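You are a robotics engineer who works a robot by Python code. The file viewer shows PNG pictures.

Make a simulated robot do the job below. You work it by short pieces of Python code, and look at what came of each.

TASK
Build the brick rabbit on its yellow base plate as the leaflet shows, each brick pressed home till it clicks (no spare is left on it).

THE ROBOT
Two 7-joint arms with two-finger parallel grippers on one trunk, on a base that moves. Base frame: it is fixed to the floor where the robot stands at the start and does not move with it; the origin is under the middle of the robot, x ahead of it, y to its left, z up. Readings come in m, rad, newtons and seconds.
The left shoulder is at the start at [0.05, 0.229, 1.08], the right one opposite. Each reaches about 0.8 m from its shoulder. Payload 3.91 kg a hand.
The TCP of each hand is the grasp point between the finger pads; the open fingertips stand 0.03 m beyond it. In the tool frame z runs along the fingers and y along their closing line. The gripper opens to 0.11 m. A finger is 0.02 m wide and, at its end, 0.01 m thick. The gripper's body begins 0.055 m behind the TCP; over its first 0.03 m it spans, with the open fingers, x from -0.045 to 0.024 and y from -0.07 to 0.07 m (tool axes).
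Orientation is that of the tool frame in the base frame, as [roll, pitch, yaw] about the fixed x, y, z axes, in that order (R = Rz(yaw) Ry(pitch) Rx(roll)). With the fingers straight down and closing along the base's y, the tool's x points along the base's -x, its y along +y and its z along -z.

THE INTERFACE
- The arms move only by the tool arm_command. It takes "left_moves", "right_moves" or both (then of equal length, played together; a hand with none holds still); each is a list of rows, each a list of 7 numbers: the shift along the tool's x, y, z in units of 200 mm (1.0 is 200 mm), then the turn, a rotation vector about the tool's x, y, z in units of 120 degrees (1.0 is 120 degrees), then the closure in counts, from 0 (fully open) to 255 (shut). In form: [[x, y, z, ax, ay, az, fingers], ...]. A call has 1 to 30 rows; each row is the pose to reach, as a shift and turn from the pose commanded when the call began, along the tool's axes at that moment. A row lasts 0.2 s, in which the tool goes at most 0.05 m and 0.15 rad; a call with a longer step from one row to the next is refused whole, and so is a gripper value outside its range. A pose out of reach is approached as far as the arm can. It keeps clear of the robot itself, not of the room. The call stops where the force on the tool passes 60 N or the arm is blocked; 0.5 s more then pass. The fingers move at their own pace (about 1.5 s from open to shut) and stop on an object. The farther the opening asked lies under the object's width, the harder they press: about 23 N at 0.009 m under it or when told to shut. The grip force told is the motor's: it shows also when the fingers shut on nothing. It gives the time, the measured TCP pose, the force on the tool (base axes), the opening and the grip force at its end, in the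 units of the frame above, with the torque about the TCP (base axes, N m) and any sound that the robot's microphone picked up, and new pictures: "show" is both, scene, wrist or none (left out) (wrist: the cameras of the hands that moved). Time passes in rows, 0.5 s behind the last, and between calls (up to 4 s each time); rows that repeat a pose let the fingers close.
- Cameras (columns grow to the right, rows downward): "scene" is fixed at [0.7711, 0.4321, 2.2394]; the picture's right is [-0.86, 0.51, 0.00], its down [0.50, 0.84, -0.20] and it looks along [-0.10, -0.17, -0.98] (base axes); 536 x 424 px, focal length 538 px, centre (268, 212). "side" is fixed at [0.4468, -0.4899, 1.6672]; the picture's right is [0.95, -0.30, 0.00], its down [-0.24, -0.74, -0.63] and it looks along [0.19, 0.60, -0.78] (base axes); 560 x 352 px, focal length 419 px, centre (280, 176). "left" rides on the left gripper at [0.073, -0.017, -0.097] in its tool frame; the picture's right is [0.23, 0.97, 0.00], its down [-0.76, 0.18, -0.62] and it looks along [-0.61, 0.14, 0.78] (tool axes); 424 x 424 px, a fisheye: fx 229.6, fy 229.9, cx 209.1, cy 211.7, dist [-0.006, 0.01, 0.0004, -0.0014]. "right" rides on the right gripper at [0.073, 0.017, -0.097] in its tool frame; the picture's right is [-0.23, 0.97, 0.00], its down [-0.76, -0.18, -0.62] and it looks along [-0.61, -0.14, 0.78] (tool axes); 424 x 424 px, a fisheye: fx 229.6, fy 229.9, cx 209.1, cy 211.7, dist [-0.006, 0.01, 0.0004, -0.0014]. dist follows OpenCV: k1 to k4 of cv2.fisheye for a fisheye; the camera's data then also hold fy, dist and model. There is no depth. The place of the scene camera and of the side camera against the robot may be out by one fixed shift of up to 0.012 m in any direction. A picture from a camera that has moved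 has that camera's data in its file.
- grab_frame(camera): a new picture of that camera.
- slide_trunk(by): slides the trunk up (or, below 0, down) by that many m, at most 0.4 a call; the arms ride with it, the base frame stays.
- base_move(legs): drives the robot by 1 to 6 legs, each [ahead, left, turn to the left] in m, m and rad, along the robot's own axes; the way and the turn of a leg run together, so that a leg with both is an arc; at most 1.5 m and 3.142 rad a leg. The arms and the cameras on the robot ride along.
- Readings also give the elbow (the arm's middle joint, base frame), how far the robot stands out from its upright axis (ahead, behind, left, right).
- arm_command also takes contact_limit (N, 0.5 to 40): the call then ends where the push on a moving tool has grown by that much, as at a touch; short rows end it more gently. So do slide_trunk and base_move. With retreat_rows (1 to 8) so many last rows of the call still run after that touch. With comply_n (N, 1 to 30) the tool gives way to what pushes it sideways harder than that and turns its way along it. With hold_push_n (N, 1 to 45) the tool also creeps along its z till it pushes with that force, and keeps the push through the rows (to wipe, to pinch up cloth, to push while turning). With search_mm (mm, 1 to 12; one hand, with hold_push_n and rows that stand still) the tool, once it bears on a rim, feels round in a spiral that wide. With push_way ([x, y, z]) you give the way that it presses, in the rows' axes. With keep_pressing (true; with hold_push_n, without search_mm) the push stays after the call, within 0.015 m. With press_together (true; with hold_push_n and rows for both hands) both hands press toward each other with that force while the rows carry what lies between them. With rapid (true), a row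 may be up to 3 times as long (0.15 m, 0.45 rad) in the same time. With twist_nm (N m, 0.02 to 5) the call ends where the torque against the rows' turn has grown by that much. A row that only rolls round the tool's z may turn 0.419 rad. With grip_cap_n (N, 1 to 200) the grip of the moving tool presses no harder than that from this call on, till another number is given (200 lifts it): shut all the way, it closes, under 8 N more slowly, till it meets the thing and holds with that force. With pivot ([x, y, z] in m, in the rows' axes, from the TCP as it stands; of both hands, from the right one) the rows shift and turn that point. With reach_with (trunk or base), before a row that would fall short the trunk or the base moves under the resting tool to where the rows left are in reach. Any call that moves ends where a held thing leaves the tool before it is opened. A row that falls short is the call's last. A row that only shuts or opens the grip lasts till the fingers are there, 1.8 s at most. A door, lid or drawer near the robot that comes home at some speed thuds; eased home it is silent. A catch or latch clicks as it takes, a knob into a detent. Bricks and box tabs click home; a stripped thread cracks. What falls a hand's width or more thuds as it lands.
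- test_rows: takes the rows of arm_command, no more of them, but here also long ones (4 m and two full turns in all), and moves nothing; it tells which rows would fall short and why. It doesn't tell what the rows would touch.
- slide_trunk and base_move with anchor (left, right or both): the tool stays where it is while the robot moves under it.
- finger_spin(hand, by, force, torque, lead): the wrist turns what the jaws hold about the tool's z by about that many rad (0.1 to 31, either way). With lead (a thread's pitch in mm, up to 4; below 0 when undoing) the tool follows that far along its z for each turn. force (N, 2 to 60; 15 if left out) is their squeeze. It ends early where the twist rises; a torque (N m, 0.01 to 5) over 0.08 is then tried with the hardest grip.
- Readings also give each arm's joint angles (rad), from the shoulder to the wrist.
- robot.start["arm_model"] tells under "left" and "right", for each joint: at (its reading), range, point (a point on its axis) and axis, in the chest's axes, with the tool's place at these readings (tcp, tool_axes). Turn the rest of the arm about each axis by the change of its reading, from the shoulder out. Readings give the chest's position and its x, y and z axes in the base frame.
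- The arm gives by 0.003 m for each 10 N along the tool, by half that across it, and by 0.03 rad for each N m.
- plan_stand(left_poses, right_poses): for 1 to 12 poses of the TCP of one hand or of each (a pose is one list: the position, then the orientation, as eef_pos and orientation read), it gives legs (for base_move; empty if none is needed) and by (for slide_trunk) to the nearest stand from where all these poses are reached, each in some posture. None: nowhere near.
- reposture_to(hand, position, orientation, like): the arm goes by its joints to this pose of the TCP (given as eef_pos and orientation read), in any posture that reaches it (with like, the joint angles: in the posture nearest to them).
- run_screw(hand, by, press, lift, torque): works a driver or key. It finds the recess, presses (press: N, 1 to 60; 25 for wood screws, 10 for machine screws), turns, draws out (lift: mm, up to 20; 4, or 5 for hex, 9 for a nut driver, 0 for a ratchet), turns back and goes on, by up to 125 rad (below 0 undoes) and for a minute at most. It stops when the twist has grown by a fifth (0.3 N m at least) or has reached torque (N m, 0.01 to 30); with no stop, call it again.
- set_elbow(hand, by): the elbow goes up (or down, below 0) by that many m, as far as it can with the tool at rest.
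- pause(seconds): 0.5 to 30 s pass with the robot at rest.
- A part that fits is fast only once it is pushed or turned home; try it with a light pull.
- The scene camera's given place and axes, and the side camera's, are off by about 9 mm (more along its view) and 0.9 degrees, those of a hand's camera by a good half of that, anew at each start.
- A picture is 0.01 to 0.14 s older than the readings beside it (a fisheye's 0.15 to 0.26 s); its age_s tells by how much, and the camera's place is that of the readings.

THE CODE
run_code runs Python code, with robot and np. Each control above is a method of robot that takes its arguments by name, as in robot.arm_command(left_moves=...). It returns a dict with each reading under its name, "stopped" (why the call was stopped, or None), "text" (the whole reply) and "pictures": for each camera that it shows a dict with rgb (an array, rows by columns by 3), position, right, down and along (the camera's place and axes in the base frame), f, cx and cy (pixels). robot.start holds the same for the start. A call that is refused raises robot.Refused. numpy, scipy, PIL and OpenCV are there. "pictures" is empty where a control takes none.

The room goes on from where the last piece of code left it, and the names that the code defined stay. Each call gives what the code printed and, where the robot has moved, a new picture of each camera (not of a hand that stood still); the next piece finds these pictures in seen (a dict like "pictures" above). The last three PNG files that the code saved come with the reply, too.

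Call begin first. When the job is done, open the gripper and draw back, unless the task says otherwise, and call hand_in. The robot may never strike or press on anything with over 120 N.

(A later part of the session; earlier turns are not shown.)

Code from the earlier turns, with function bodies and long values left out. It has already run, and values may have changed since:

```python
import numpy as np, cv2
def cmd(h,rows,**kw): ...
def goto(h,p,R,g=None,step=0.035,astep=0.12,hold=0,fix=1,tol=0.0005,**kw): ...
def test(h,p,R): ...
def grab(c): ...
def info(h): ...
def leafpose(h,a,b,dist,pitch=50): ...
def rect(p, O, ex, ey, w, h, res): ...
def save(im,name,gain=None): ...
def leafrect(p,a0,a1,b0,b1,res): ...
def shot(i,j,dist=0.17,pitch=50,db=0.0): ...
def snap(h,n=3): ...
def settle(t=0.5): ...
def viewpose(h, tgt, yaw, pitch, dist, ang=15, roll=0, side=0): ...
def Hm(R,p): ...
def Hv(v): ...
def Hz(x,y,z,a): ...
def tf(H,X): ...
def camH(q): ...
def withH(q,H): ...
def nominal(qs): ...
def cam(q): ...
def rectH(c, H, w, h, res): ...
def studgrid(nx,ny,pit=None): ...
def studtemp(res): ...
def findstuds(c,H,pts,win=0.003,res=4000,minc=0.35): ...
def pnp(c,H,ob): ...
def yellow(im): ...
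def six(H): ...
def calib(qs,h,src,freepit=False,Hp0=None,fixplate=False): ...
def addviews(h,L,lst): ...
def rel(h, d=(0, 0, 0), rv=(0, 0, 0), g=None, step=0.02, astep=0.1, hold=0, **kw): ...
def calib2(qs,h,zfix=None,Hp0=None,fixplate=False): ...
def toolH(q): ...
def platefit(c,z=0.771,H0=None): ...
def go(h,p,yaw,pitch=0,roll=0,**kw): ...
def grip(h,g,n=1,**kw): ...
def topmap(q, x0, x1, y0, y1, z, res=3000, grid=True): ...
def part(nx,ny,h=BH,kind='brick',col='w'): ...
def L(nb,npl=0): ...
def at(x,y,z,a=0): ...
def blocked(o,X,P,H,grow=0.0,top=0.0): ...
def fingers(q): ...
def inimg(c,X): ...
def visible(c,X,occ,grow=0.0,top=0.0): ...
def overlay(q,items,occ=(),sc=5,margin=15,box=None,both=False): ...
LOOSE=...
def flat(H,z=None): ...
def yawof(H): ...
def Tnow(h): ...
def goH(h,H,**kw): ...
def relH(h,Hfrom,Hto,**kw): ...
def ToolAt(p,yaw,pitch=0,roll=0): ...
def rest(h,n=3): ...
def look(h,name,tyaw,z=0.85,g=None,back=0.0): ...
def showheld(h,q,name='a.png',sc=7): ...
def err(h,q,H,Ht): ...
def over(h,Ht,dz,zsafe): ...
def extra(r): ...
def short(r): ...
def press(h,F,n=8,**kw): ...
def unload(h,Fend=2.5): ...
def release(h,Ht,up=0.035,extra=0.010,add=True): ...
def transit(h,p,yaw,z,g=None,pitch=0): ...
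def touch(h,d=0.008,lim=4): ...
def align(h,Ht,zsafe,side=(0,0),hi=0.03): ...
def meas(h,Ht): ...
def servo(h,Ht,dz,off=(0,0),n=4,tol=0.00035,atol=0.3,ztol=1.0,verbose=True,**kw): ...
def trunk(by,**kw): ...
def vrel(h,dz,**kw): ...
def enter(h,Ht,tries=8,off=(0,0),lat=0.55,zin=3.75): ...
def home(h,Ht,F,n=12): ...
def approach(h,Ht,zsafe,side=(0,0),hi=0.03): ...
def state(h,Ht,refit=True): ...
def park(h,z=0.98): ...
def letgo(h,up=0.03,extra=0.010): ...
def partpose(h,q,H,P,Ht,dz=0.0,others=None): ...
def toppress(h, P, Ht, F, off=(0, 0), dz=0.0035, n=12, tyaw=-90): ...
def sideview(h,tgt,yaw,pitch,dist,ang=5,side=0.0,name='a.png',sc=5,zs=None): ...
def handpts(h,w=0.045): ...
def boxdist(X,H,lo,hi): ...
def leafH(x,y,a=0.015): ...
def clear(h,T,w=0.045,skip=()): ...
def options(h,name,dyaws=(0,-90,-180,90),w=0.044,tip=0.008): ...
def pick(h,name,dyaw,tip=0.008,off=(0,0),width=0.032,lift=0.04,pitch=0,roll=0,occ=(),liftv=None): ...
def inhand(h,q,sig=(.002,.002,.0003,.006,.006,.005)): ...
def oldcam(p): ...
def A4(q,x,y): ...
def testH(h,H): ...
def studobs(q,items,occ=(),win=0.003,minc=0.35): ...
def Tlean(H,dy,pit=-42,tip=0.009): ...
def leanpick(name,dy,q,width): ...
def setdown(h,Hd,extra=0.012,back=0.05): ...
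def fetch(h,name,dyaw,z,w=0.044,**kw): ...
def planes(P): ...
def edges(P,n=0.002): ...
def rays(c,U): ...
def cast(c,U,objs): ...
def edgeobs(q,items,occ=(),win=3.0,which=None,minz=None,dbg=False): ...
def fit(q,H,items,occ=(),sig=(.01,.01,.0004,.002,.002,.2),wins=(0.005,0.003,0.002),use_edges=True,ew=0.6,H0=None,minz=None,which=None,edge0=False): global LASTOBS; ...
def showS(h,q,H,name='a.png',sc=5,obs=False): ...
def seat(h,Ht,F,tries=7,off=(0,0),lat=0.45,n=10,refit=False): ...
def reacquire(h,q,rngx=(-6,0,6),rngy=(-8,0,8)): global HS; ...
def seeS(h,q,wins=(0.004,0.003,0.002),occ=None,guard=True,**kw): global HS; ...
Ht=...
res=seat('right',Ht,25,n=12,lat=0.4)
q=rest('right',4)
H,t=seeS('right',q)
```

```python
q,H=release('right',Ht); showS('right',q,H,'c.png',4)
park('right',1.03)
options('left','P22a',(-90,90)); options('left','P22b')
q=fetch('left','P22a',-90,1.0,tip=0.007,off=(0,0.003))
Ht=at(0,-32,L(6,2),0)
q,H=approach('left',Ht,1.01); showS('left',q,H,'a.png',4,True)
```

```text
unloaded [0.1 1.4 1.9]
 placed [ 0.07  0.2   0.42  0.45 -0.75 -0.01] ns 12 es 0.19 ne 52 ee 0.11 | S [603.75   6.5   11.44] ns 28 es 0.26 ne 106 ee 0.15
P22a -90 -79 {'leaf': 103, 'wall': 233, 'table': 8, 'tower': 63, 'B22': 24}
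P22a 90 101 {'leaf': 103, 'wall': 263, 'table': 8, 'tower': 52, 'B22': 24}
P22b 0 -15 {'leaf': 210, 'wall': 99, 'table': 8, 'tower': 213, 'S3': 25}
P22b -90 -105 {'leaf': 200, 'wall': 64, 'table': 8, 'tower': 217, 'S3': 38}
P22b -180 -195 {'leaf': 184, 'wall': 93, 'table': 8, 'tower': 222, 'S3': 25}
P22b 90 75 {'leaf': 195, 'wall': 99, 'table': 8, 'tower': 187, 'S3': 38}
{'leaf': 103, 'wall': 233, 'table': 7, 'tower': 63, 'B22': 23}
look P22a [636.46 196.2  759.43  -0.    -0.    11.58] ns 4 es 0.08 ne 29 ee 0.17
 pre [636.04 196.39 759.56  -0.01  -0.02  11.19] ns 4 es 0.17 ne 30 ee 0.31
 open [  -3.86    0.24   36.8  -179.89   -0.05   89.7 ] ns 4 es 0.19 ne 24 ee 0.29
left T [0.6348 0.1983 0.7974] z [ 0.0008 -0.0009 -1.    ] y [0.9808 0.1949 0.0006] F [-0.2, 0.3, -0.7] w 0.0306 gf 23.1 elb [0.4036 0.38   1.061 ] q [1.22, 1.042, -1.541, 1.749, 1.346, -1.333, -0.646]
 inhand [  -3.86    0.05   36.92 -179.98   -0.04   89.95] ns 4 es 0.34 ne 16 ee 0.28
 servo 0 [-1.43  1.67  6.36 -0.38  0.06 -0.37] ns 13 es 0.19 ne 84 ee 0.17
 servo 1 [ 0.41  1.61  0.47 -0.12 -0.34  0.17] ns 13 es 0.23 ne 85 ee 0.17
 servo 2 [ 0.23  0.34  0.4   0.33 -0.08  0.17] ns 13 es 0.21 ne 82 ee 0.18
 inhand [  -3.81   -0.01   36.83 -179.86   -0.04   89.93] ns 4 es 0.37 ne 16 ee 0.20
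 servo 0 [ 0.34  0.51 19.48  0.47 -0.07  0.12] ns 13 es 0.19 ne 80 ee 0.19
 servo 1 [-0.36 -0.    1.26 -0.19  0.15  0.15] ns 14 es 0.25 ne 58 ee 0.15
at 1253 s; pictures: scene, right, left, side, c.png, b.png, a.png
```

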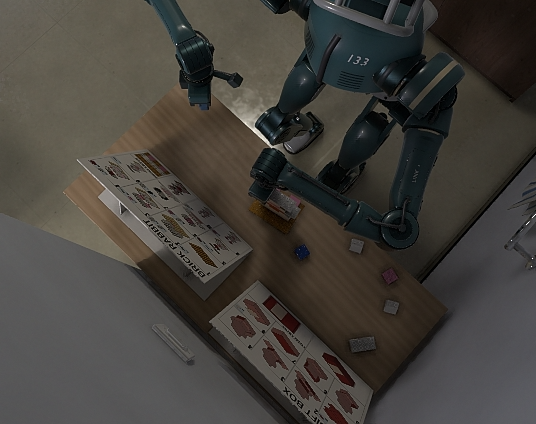

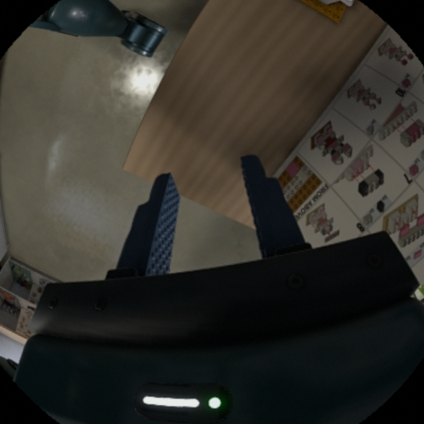

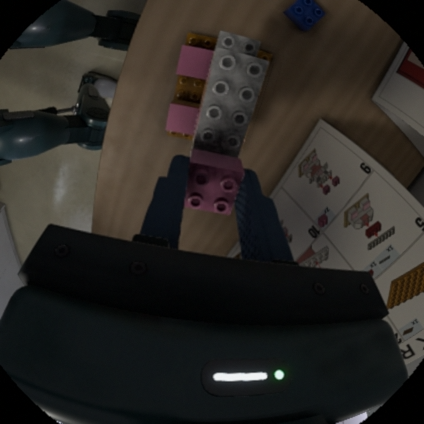

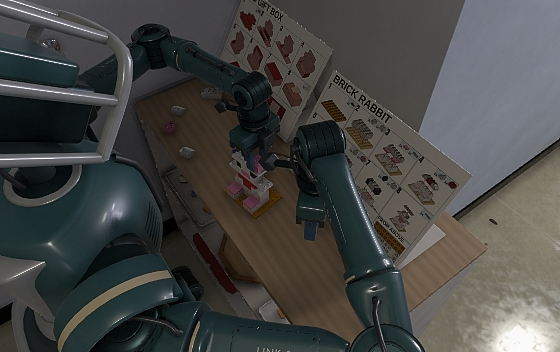

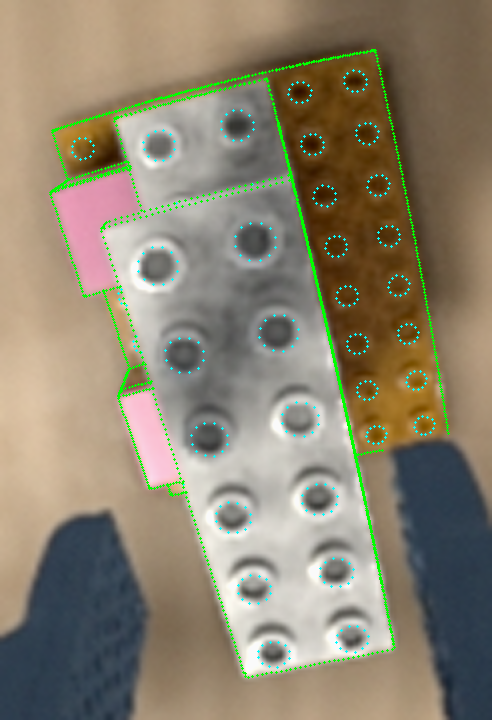

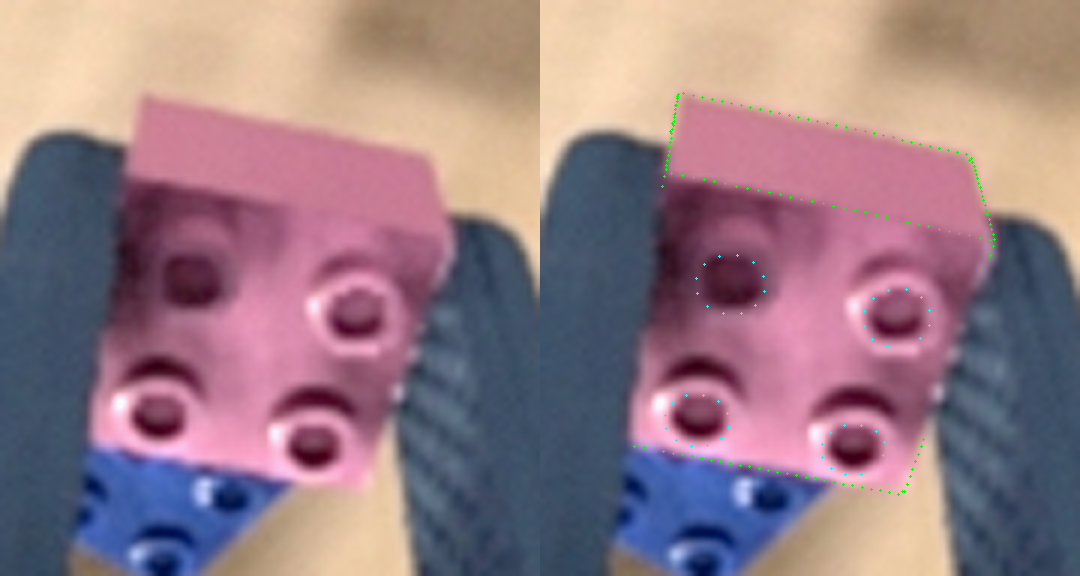

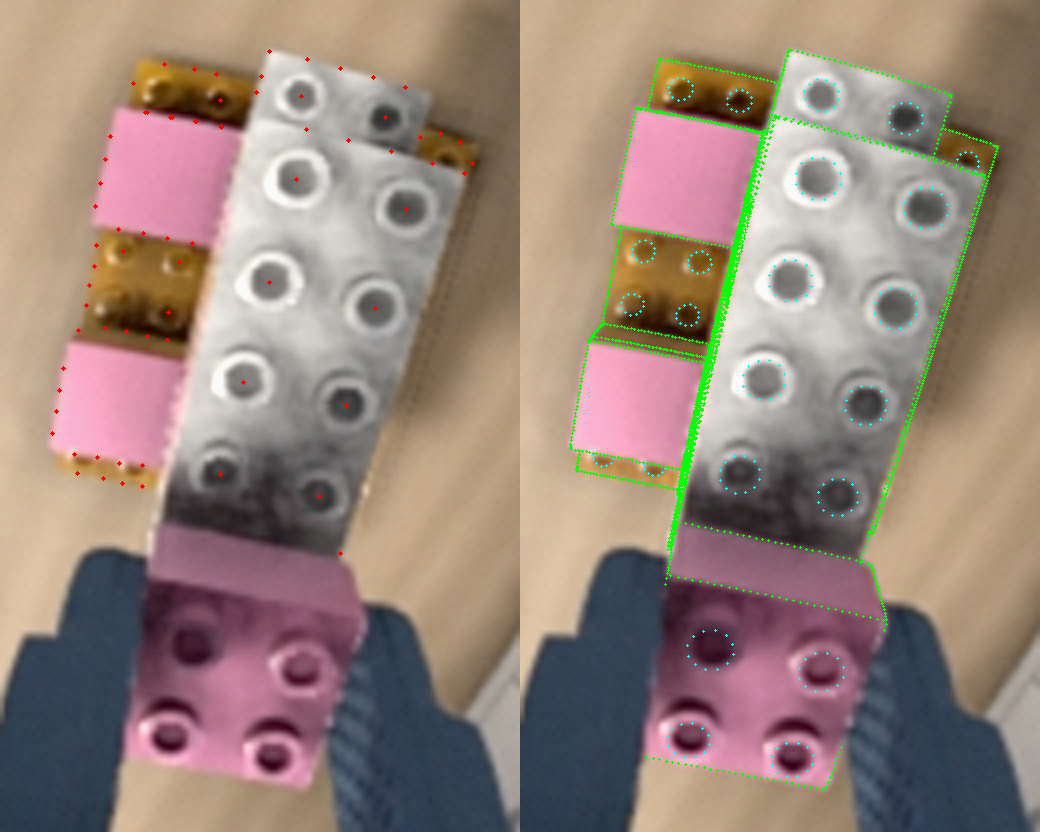

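```python
res=seat('left',Ht,16,lat=0.4);print(res)
if res=='click':
    q,H=release('left',Ht); showS('left',q,H,'c.png',4,True)
```

```text
servo 3 [-0.01  0.1  -0.42  0.06  0.32  0.03] ns 11 es 0.34 ne 59 ee 0.15
 down [-0.11 -0.06  3.9  -0.15  0.19  0.03] F [0.4, -1.5, 3.7]
 press 16 F [0.2, -0.1, 16.8] z 0.9303 heard: click
 state [-0.07 -0.14  0.41 -0.15 -0.02  0.07] ns 12 es 0.37 ne 64 ee 0.16 F [0.7, 0.7, 17.3] Tq [0.07, 0.0, -0.01] S [603.9    5.84  11.65]
click
 unloaded [0.4 0.5 2.7]
 placed [ 0.35 -0.65 -1.1   0.04 -0.49  0.17] ns 4 es 0.18 ne 17 ee 0.22 | S [603.59   6.54  11.63] ns 16 es 0.24 ne 100 ee 0.22
at 1268 s; pictures: scene, left, side, c.png
```

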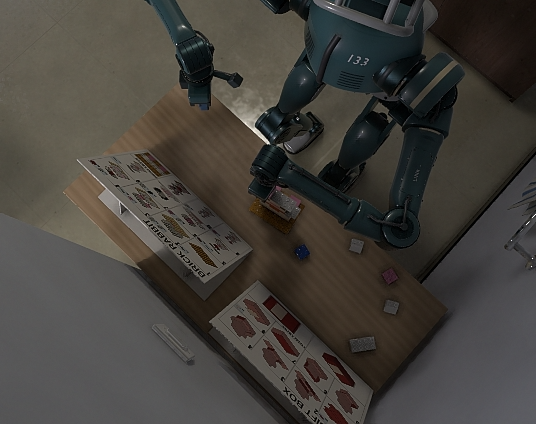

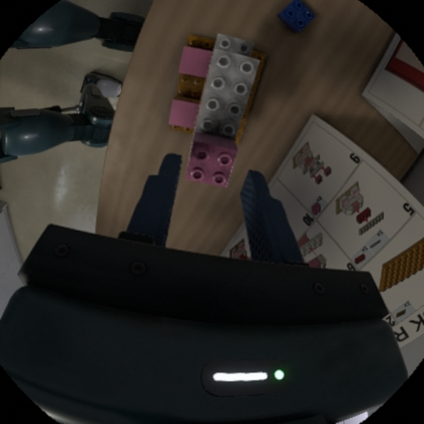

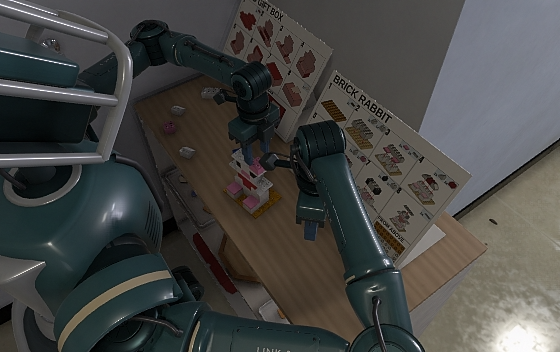

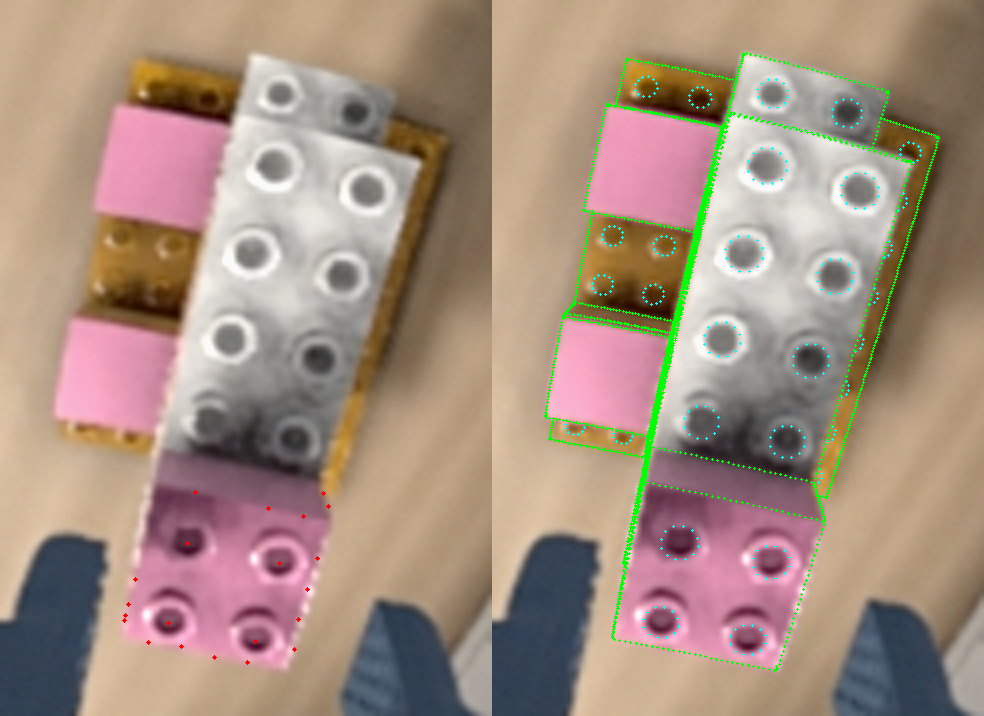

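```python
q=fetch('left','P22b',-90,1.01,tip=0.007,off=(0,-0.003))
Ht=at(0,32,L(6,2),0)
q,H=approach('left',Ht,1.02); showS('left',q,H,'a.png',4,True)
```

```text
{'leaf': 200, 'wall': 64, 'table': 7, 'tower': 217, 'S3': 37}
look P22b [523.52 357.34 759.7   -0.     0.   -14.82] ns 4 es 0.11 ne 28 ee 0.28
 pre [525.15 357.89 760.09  -0.01   0.02 -14.95] ns 4 es 0.15 ne 27 ee 0.30
 open [  2.53  -0.77  36.28 179.78  -0.1   89.47] ns 4 es 0.19 ne 26 ee 0.34
left T [0.5243 0.3553 0.7962] z [ 0.0035  0.0032 -1.    ] y [ 0.9664 -0.2569  0.0026] F [-0.1, -0.7, 0.7] w 0.0306 gf 23.0 elb [0.2614 0.4308 1.1101] q [1.07, 1.567, -1.508, 1.892, 1.417, -1.157, -1.473]
 inhand [  2.28   0.03  36.42 179.63  -0.28  89.92] ns 4 es 0.33 ne 13 ee 0.33
 servo 0 [ 0.58  0.19  2.74 -0.26 -0.07 -0.17] ns 7 es 0.22 ne 61 ee 0.27
 servo 1 [ 0.56  0.44  0.31 -0.29 -0.01  0.34] ns 7 es 0.15 ne 62 ee 0.28
 servo 2 [-0.26 -0.12 -0.64  0.21  0.3   0.24] ns 6 es 0.18 ne 58 ee 0.24
 inhand [  2.24  -0.05  36.45 179.74  -0.08  89.95] ns 4 es 0.50 ne 17 ee 0.34
 servo 0 [-0.38 -0.12 18.42  0.33  0.05  0.28] ns 6 es 0.15 ne 62 ee 0.29
 servo 1 [ 0.6   0.56 -0.72 -0.22 -0.18 -0.22] ns 6 es 0.23 ne 64 ee 0.25
at 1291 s; pictures: scene, left, side, b.png, a.png
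```

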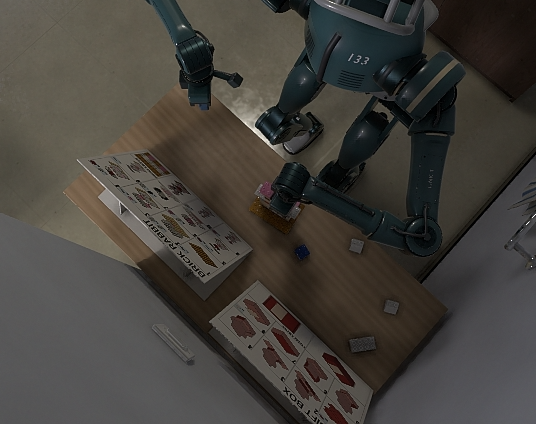

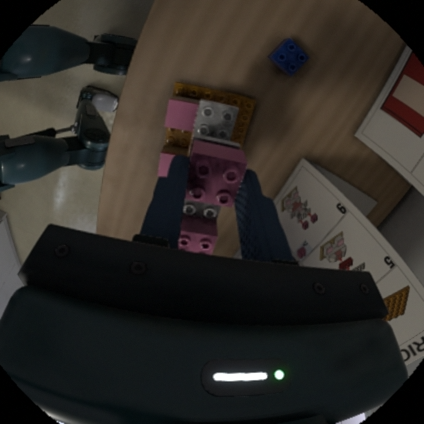

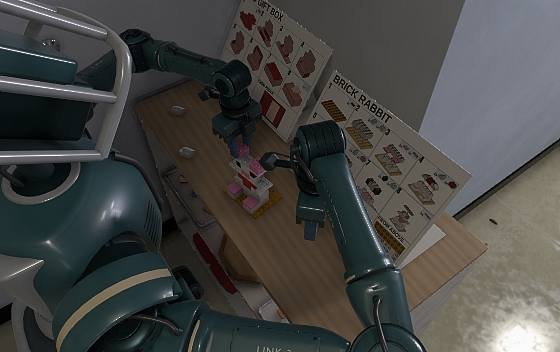

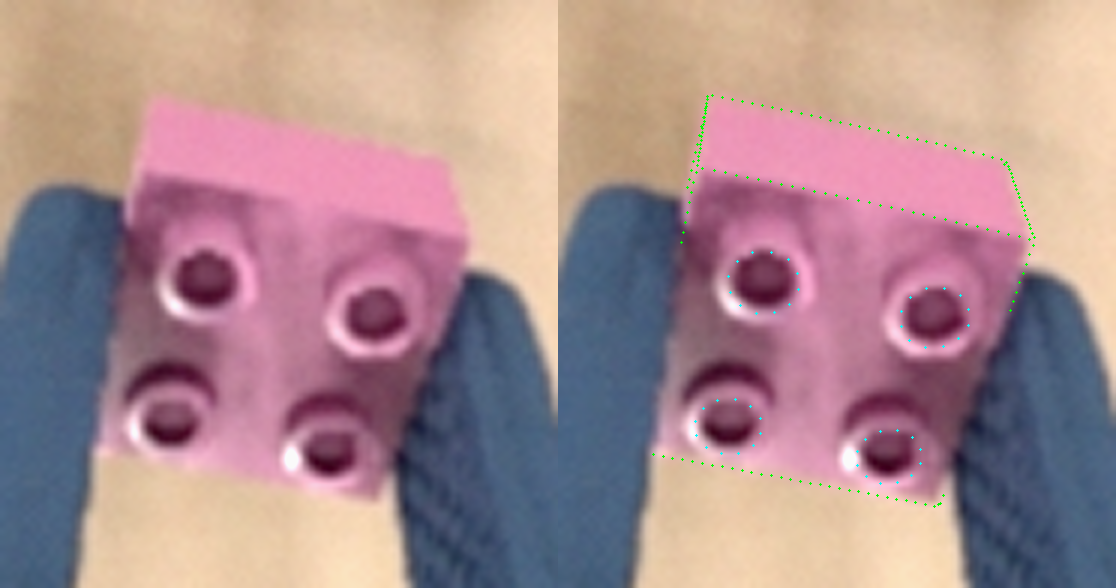

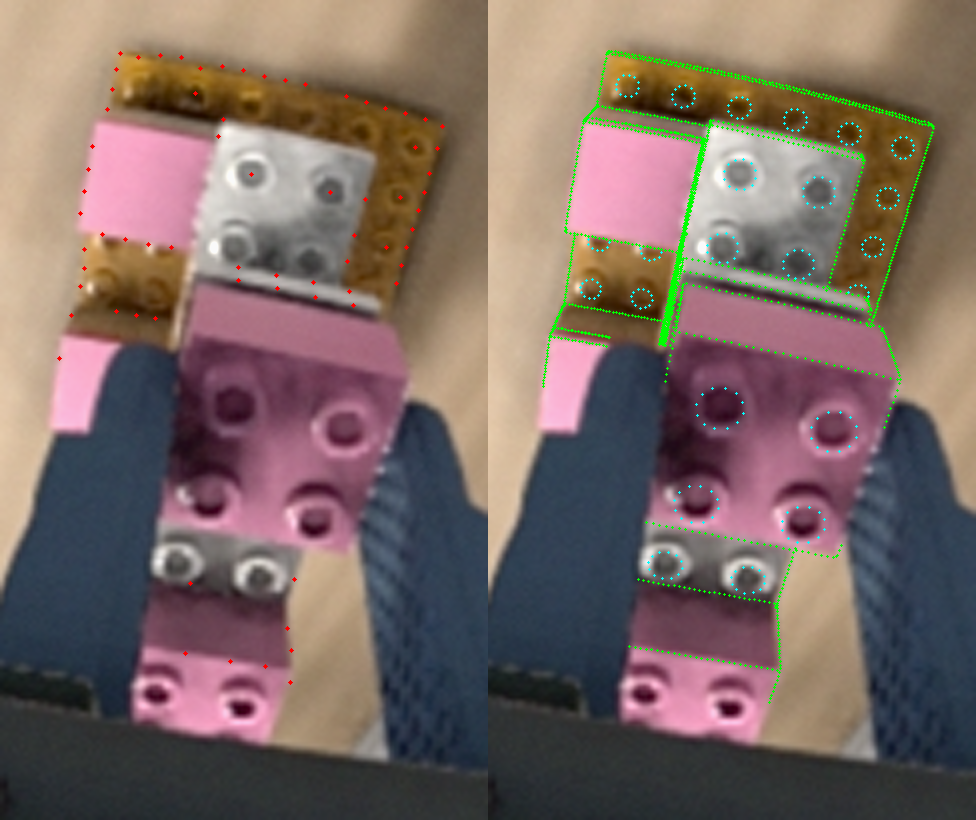

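```python
res=seat('left',Ht,16,lat=0.4);print(res)
if res=='click':
    q,H=release('left',Ht); showS('left',q,H,'c.png',4,True)
options('left','S2',(90,-90),tip=0.004);options('left','S3',(90,-90),tip=0.004)
```

```text
servo 3 [-0.19  0.02  0.47  0.28  0.06 -0.2 ] ns 7 es 0.25 ne 68 ee 0.25
 down [0.5  0.3  4.88 0.09 0.14 0.33] F [-0.6, 0.3, 6.3]
 servo 5 [-0.33  0.15 -0.65 -0.01 -0.02  0.27] ns 7 es 0.22 ne 64 ee 0.28
 down [ 0.09 -0.61  5.09  0.05 -0.11  0.23] F [0.2, -0.2, 4.4]
 servo 5 [-0.09  0.05 -0.37 -0.02 -0.01  0.16] ns 7 es 0.31 ne 64 ee 0.24
 down [-0.29  0.2   4.44 -0.05 -0.07  0.19] F [0.4, 0.5, 2.8]
 press 16 F [-1.0, 1.7, 17.1] z 0.9308 heard: click
 state [-0.3   0.29  1.4  -0.06 -0.23  0.18] ns 7 es 0.28 ne 53 ee 0.23 F [-1.7, 0.3, 17.1] Tq [0.0, 0.12, 0.01] S [603.71   6.11  11.57]
click
 unloaded [-0.3 -0.5  2.3]
 placed [-0.04 -0.11  0.    0.18 -0.21 -0.34] ns 4 es 0.21 ne 10 ee 0.31 | S [603.59   6.35  11.73] ns 13 es 0.26 ne 81 ee 0.25
S2 90 28 {'leaf': 201, 'wall': 210, 'table': 4, 'tower': 105, 'B22': 81}
S2 -90 -152 {'leaf': 195, 'wall': 204, 'table': 4, 'tower': 104, 'B22': 87}
S3 90 29 {'leaf': 149, 'wall': 30, 'table': 4, 'tower': 269, 'W24s': 76}
S3 -90 -151 {'leaf': 145, 'wall': 24, 'table': 4, 'tower': 263, 'W24s': 76}
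at 1323 s; pictures: scene, left, side, c.png
```

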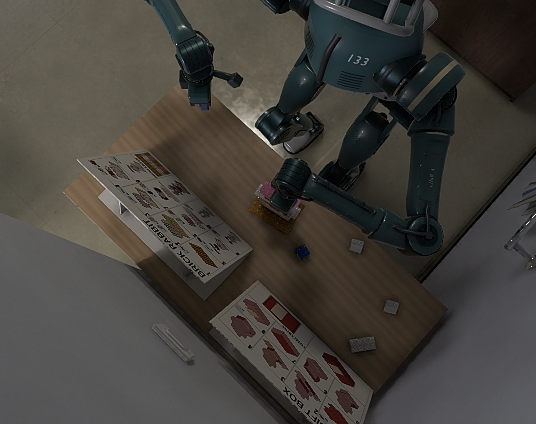

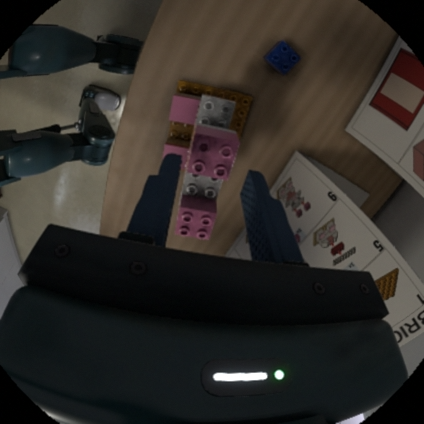

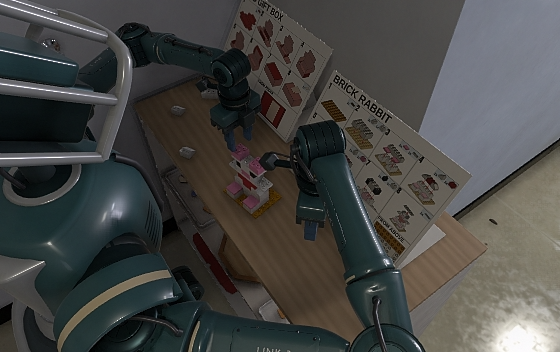

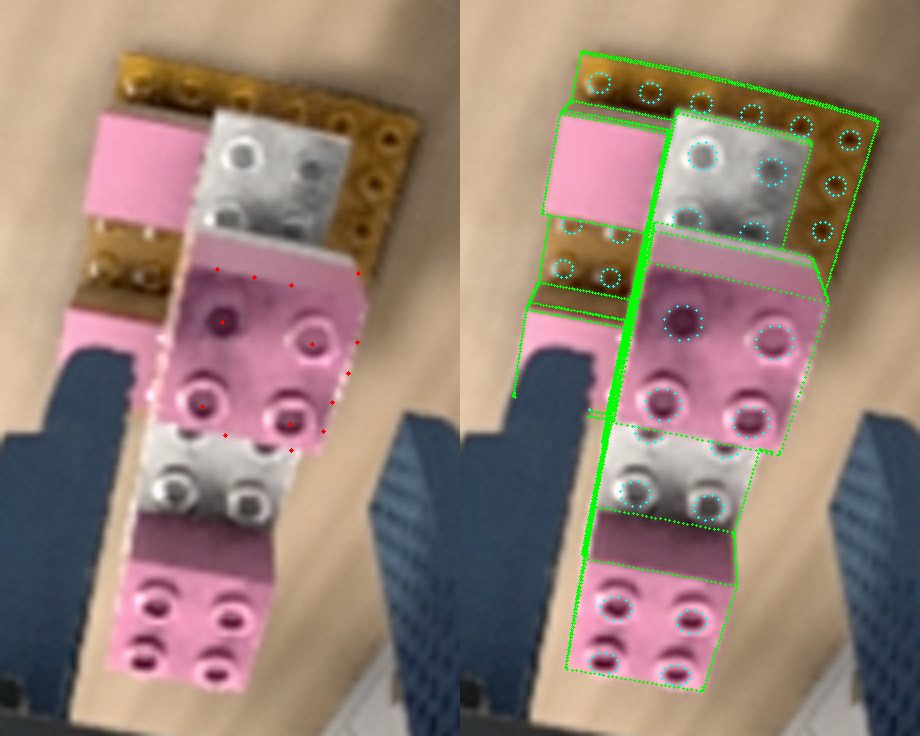

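```python
q=fetch('left','S2',-90,1.02,tip=0.004,off=(0,-0.003))
Ht=at(0,32,L(7,2),0)
q,H=approach('left',Ht,1.03); showS('left',q,H,'a.png',4,True)
```

```text
{'leaf': 195, 'wall': 204, 'table': 4, 'tower': 104, 'B22': 87}
look S2 [525.51 237.22 759.68   0.01  -0.01 -61.55] ns 2 es 0.12 ne 20 ee 0.16
 pre [525.95 237.43 759.68   0.01  -0.01 -61.38] ns 2 es 0.14 ne 25 ee 0.18
 open [   3.73   -0.93   34.76 -179.69    0.02   90.76] ns 2 es 0.29 ne 29 ee 0.41
left T [0.523  0.2356 0.794 ] z [-0.0047 -0.0019 -1.    ] y [ 0.4838 -0.8752 -0.0006] F [0.3, -0.1, 0.5] w 0.0306 gf 23.0 elb [0.3139 0.4224 1.0904] q [1.082, 1.374, -1.55, 2.108, 1.248, -1.234, -1.848]
 inhand [   4.11    0.05   34.87 -179.72    0.03   90.08] ns 2 es 0.35 ne 11 ee 0.34
 servo 0 [-0.07  0.65  3.88 -0.08  0.13 -0.06] ns 6 es 0.13 ne 82 ee 0.31
 servo 1 [-0.05  0.4   0.38 -0.02  0.12 -0.08] ns 8 es 0.20 ne 79 ee 0.25
 inhand [   3.93   -0.01   34.96 -179.69    0.02   90.02] ns 2 es 0.17 ne 17 ee 0.34
 servo 0 [-0.11  0.25 19.39  0.04  0.15 -0.02] ns 8 es 0.17 ne 79 ee 0.30
 servo 1 [-0.31  1.08  0.24  0.01  0.21  0.01] ns 7 es 0.19 ne 63 ee 0.27
at 1346 s; pictures: scene, left, side, b.png, a.png
```

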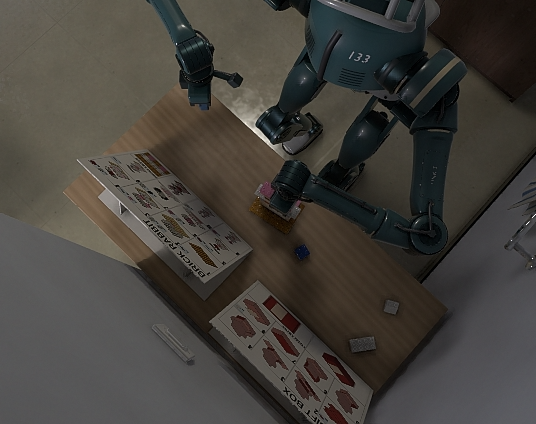

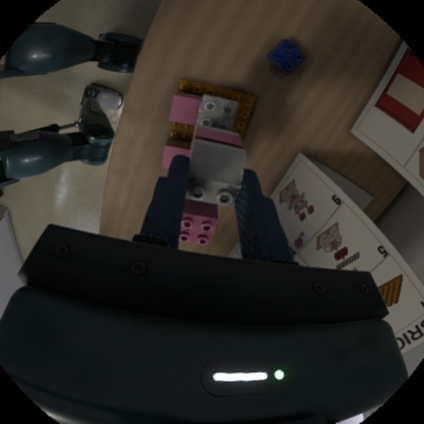

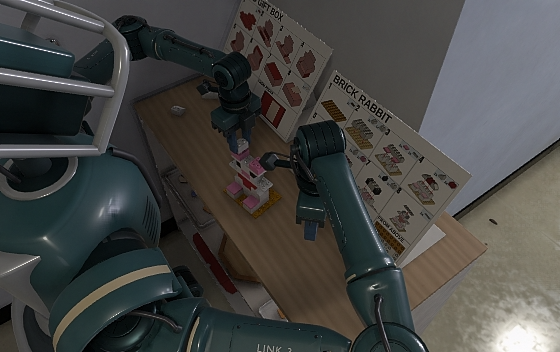

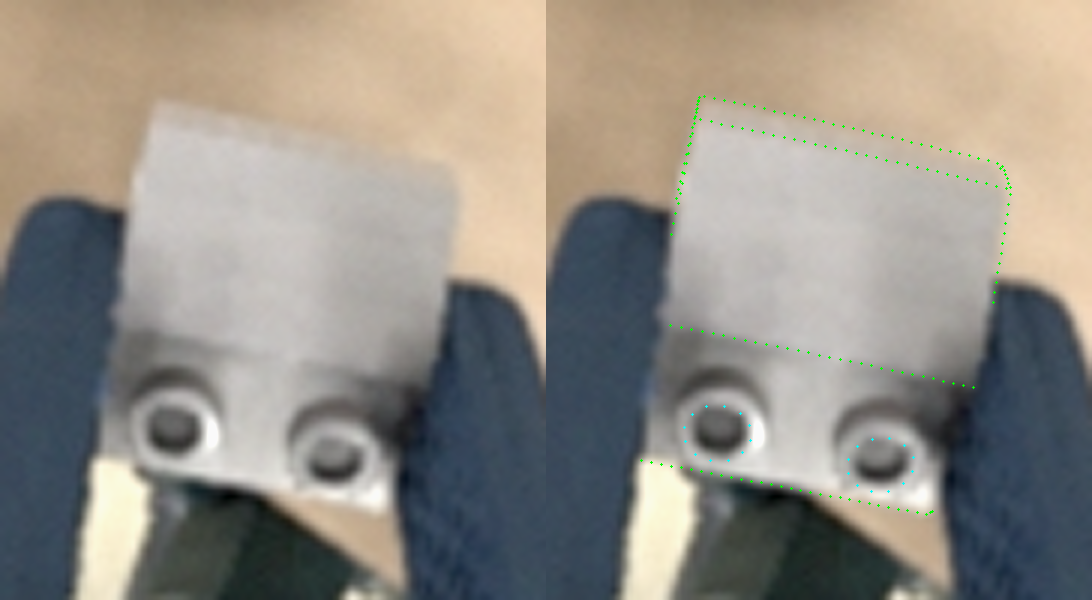

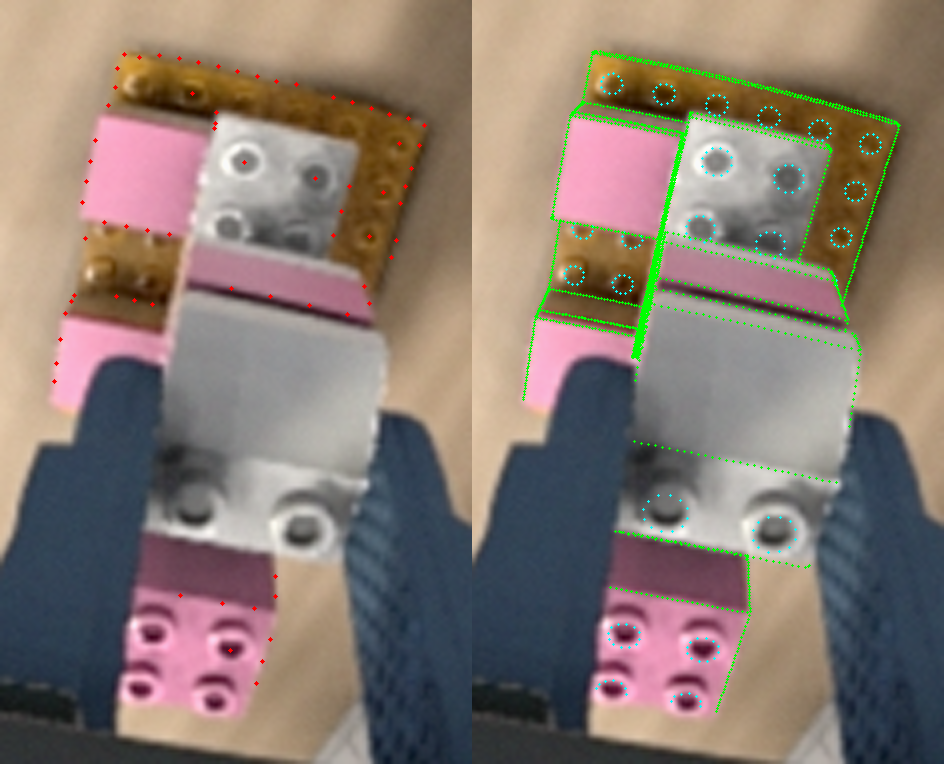

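```python
res=seat('left',Ht,16,lat=0.4)
print(res)
if res=='click':
    q,H=release('left',Ht); showS('left',q,H,'c.png',4,True)
```

```text
servo 3 [-0.1   0.18  0.82  0.01  0.21 -0.03] ns 8 es 0.26 ne 75 ee 0.31
 down [-0.32 -0.14  3.71  0.11  0.1   0.16] F [-0.6, 0.3, 4.6]
 press 16 F [-1.7, 0.6, 15.3] z 0.9489 heard: click
 state [-0.28 -0.04  0.69  0.11 -0.08  0.17] ns 7 es 0.23 ne 63 ee 0.28 F [-1.0, 0.6, 15.0] Tq [0.03, 0.06, -0.03] S [603.11   6.22  11.57]
click
 unloaded [-0.1  0.3  1.7]
 placed [-0.07  0.07  0.35  0.6  -0.1  -0.31] ns 2 es 0.10 ne 10 ee 0.43 | S [603.45   6.27  11.67] ns 13 es 0.22 ne 83 ee 0.28
at 1361 s; pictures: scene, left, side, c.png
```

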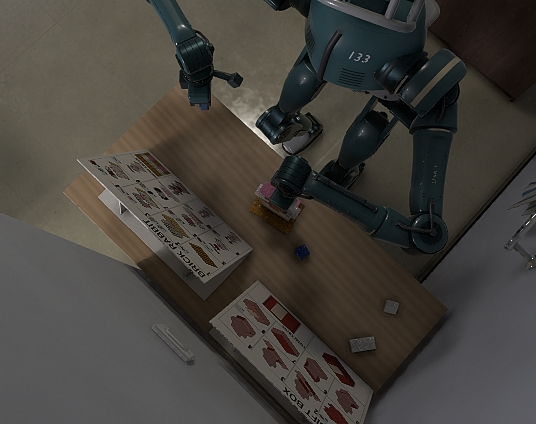

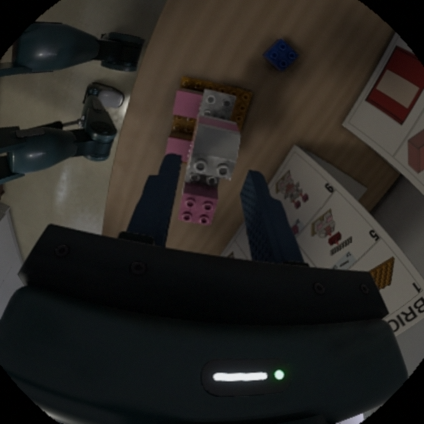

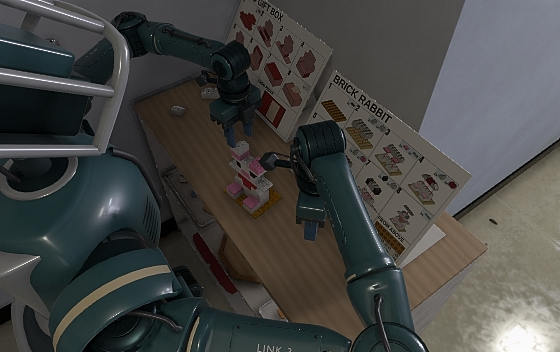

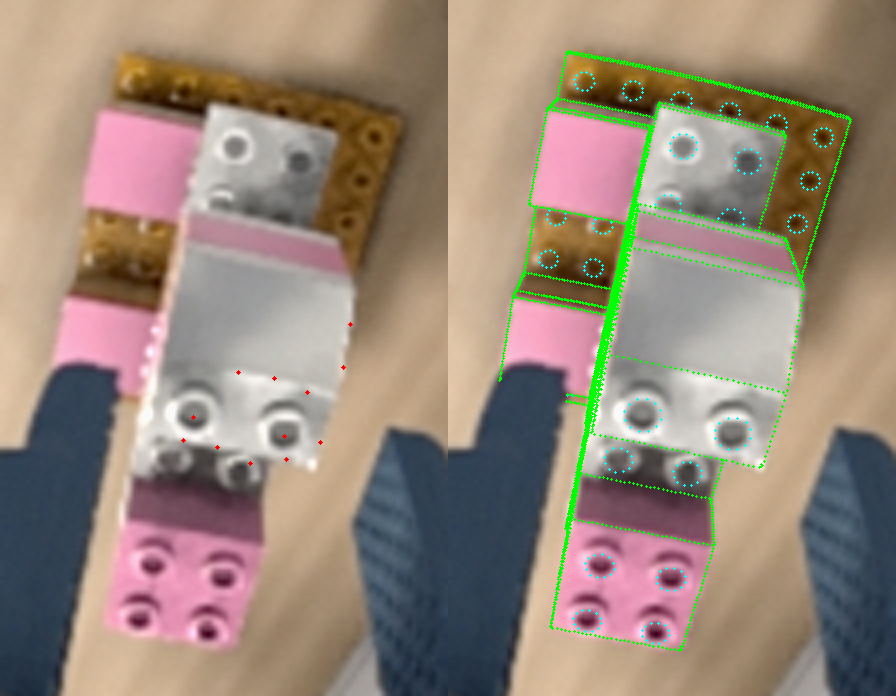

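```python
import inspect
print({k:(np.round(v[1][:3,3],3) if isinstance(v,(tuple,list)) else type(v)) for k,v in LOOSE.items()} if isinstance(LOOSE,dict) else LOOSE)
q=fetch('left','S3',90,1.03,tip=0.004,off=(0,-0.003))
```

```text
{'B22': array([0.644, 0.144, 0.76 ]), 'S3': array([0.582, 0.417, 0.76 ]), 'W24s': array([0.709, 0.428, 0.76 ])}
{'leaf': 149, 'wall': 30, 'table': 4, 'tower': 269, 'W24s': 76}
look S3 [581.96 417.22 759.85   0.01   0.   -60.97] ns 2 es 0.06 ne 29 ee 0.13
 pre [582.7  417.55 759.71   0.02   0.03 -60.79] ns 2 es 0.23 ne 29 ee 0.19
 open [  -3.64    0.04   34.05 -179.75   -0.03  -90.42] ns 2 es 0.32 ne 25 ee 0.18
left T [0.5801 0.4162 0.7938] z [-0.0047 -0.0019 -1.    ] y [-0.4843  0.8749  0.0006] F [-0.7, 0.1, 0.5] w 0.0308 gf 22.8 elb [0.3034 0.4233 1.102 ] q [1.04, 1.412, -1.435, 1.508, 1.511, -1.18, 0.607]
 inhand [  -3.78   -0.04   34.21 -179.68   -0.05  -90.02] ns 2 es 0.67 ne 21 ee 0.11
at 1374 s; pictures: scene, left, side, b.png
```

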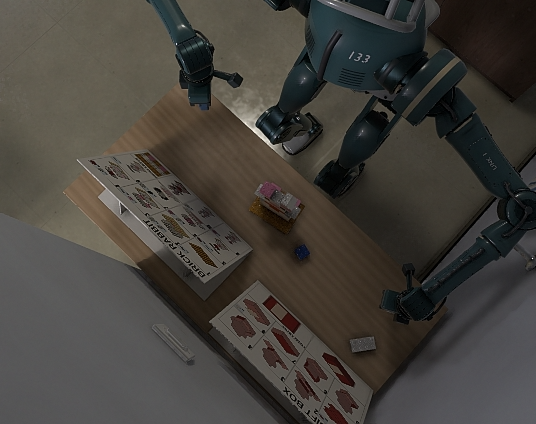

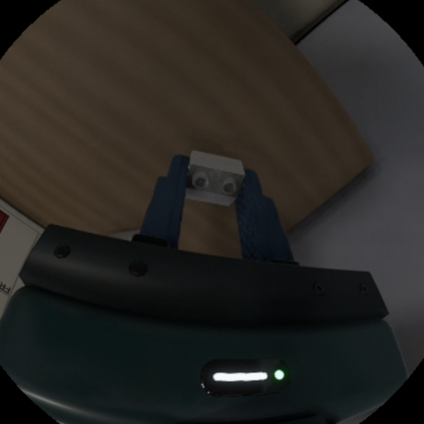

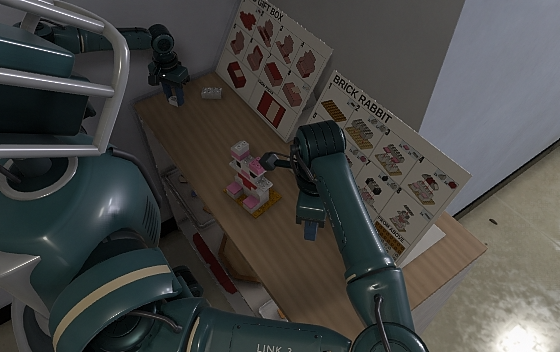

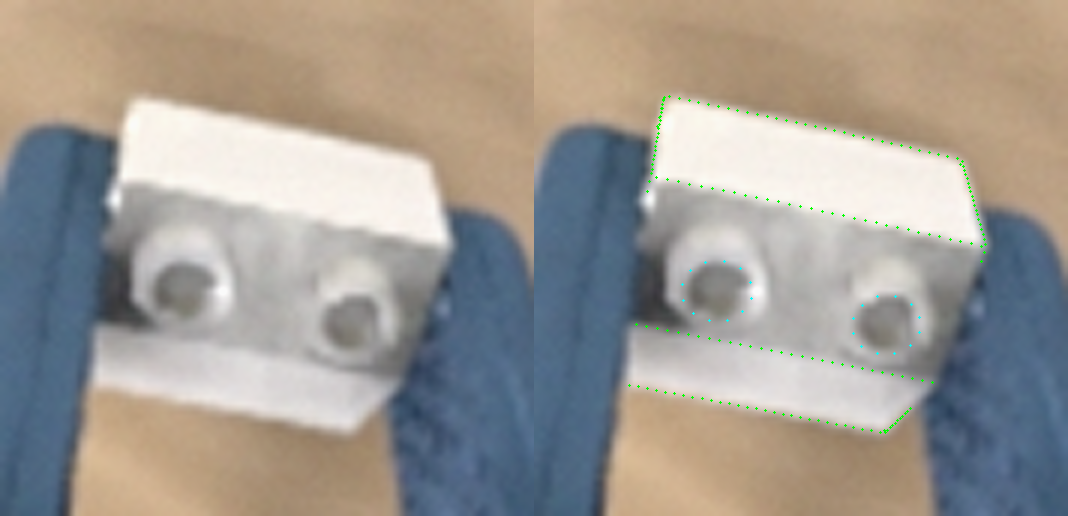

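```python
Ht=at(0,-32,L(7,2),180); q,H=approach('left',Ht,1.04); showS('left',q,H,'c.png',4,True)
```

```text
 servo 0 [ 1.04 -0.23  3.36  0.4  -0.09  0.09] ns 7 es 0.31 ne 75 ee 0.17
 servo 1 [-0.38  0.21  0.11  0.1   0.35  0.05] ns 6 es 0.43 ne 78 ee 0.19
 inhand [  -3.76   -0.03   34.16 -179.81   -0.01  -89.99] ns 2 es 0.83 ne 19 ee 0.11
 servo 0 [-0.53  0.12 19.15 -0.06  0.31  0.12] ns 6 es 0.43 ne 73 ee 0.16
 servo 1 [-0.14 -0.8  -0.48 -0.24 -0.46  0.05] ns 5 es 0.54 ne 81 ee 0.17
at 1385 s; pictures: scene, left, side, c.png
```

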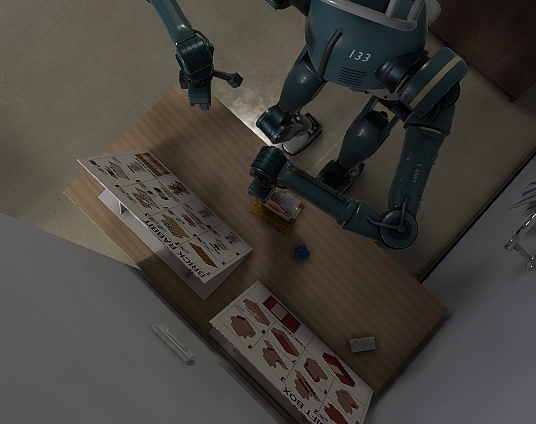

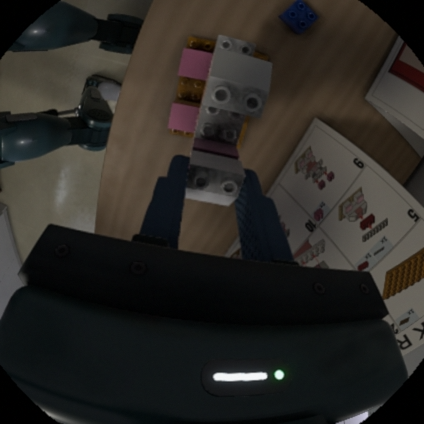

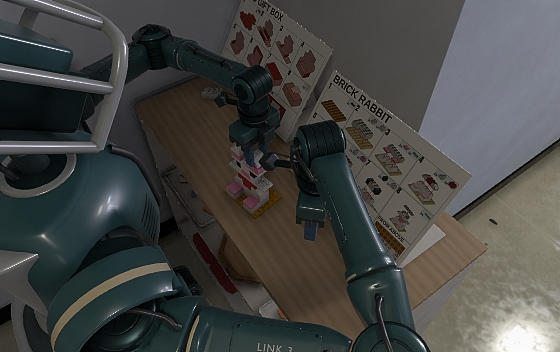

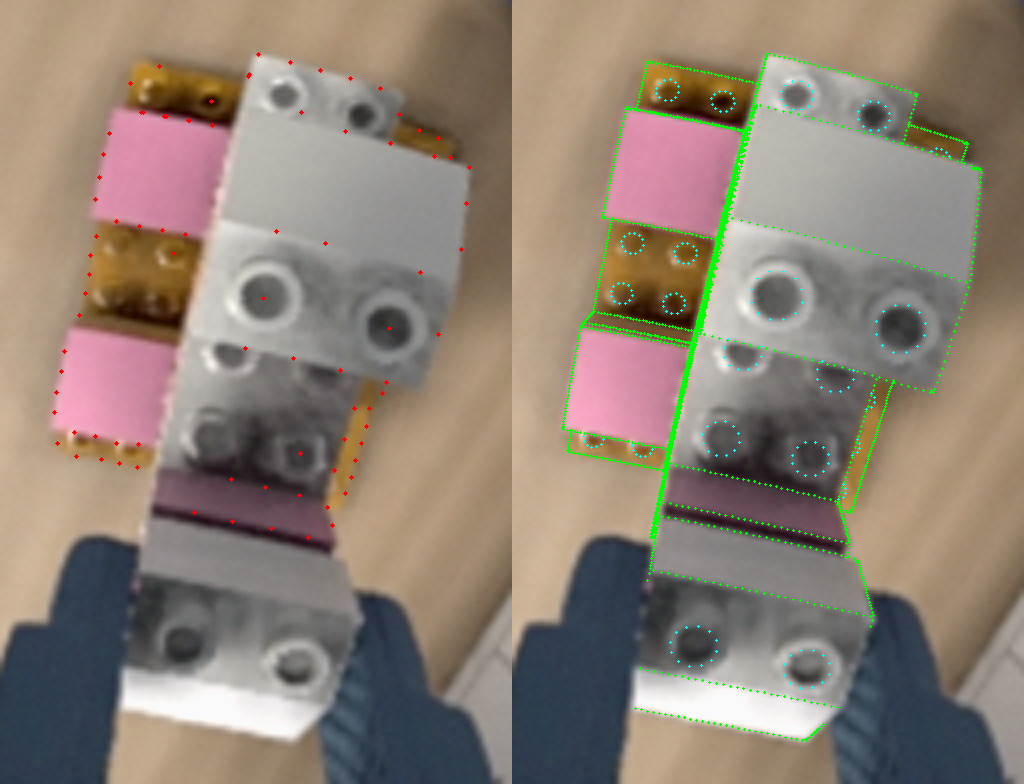

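```python
res=seat('left',Ht,16,lat=0.4)
print(res)
if res=='click':
    q,H=release('left',Ht); showS('left',q,H,'c.png',4,True)
```

```text
servo 8 [-0.54 -0.97 -0.16 -0.07  0.28  0.06] ns 6 es 0.41 ne 68 ee 0.15
 down [ 0.   -0.05  3.73  0.01  0.34  0.02] F [0.5, -0.9, 4.5]
 press 16 F [-0.2, 1.2, 15.8] z 0.9479 heard: click
 state [ 0.   -0.06  0.66  0.2   0.41  0.06] ns 6 es 0.41 ne 65 ee 0.18 F [0.6, 0.4, 15.8] Tq [0.02, 0.11, -0.02] S [605.25   6.23  11.61]
click
 unloaded [0.7 0.3 2.2]
 placed [-0.18  0.17 -0.33  0.01  0.42  0.06] ns 2 es 0.18 ne 22 ee 0.15 | S [604.84   7.49  11.59] ns 9 es 0.35 ne 93 ee 0.15
at 1405 s; pictures: scene, left, side, c.png
```

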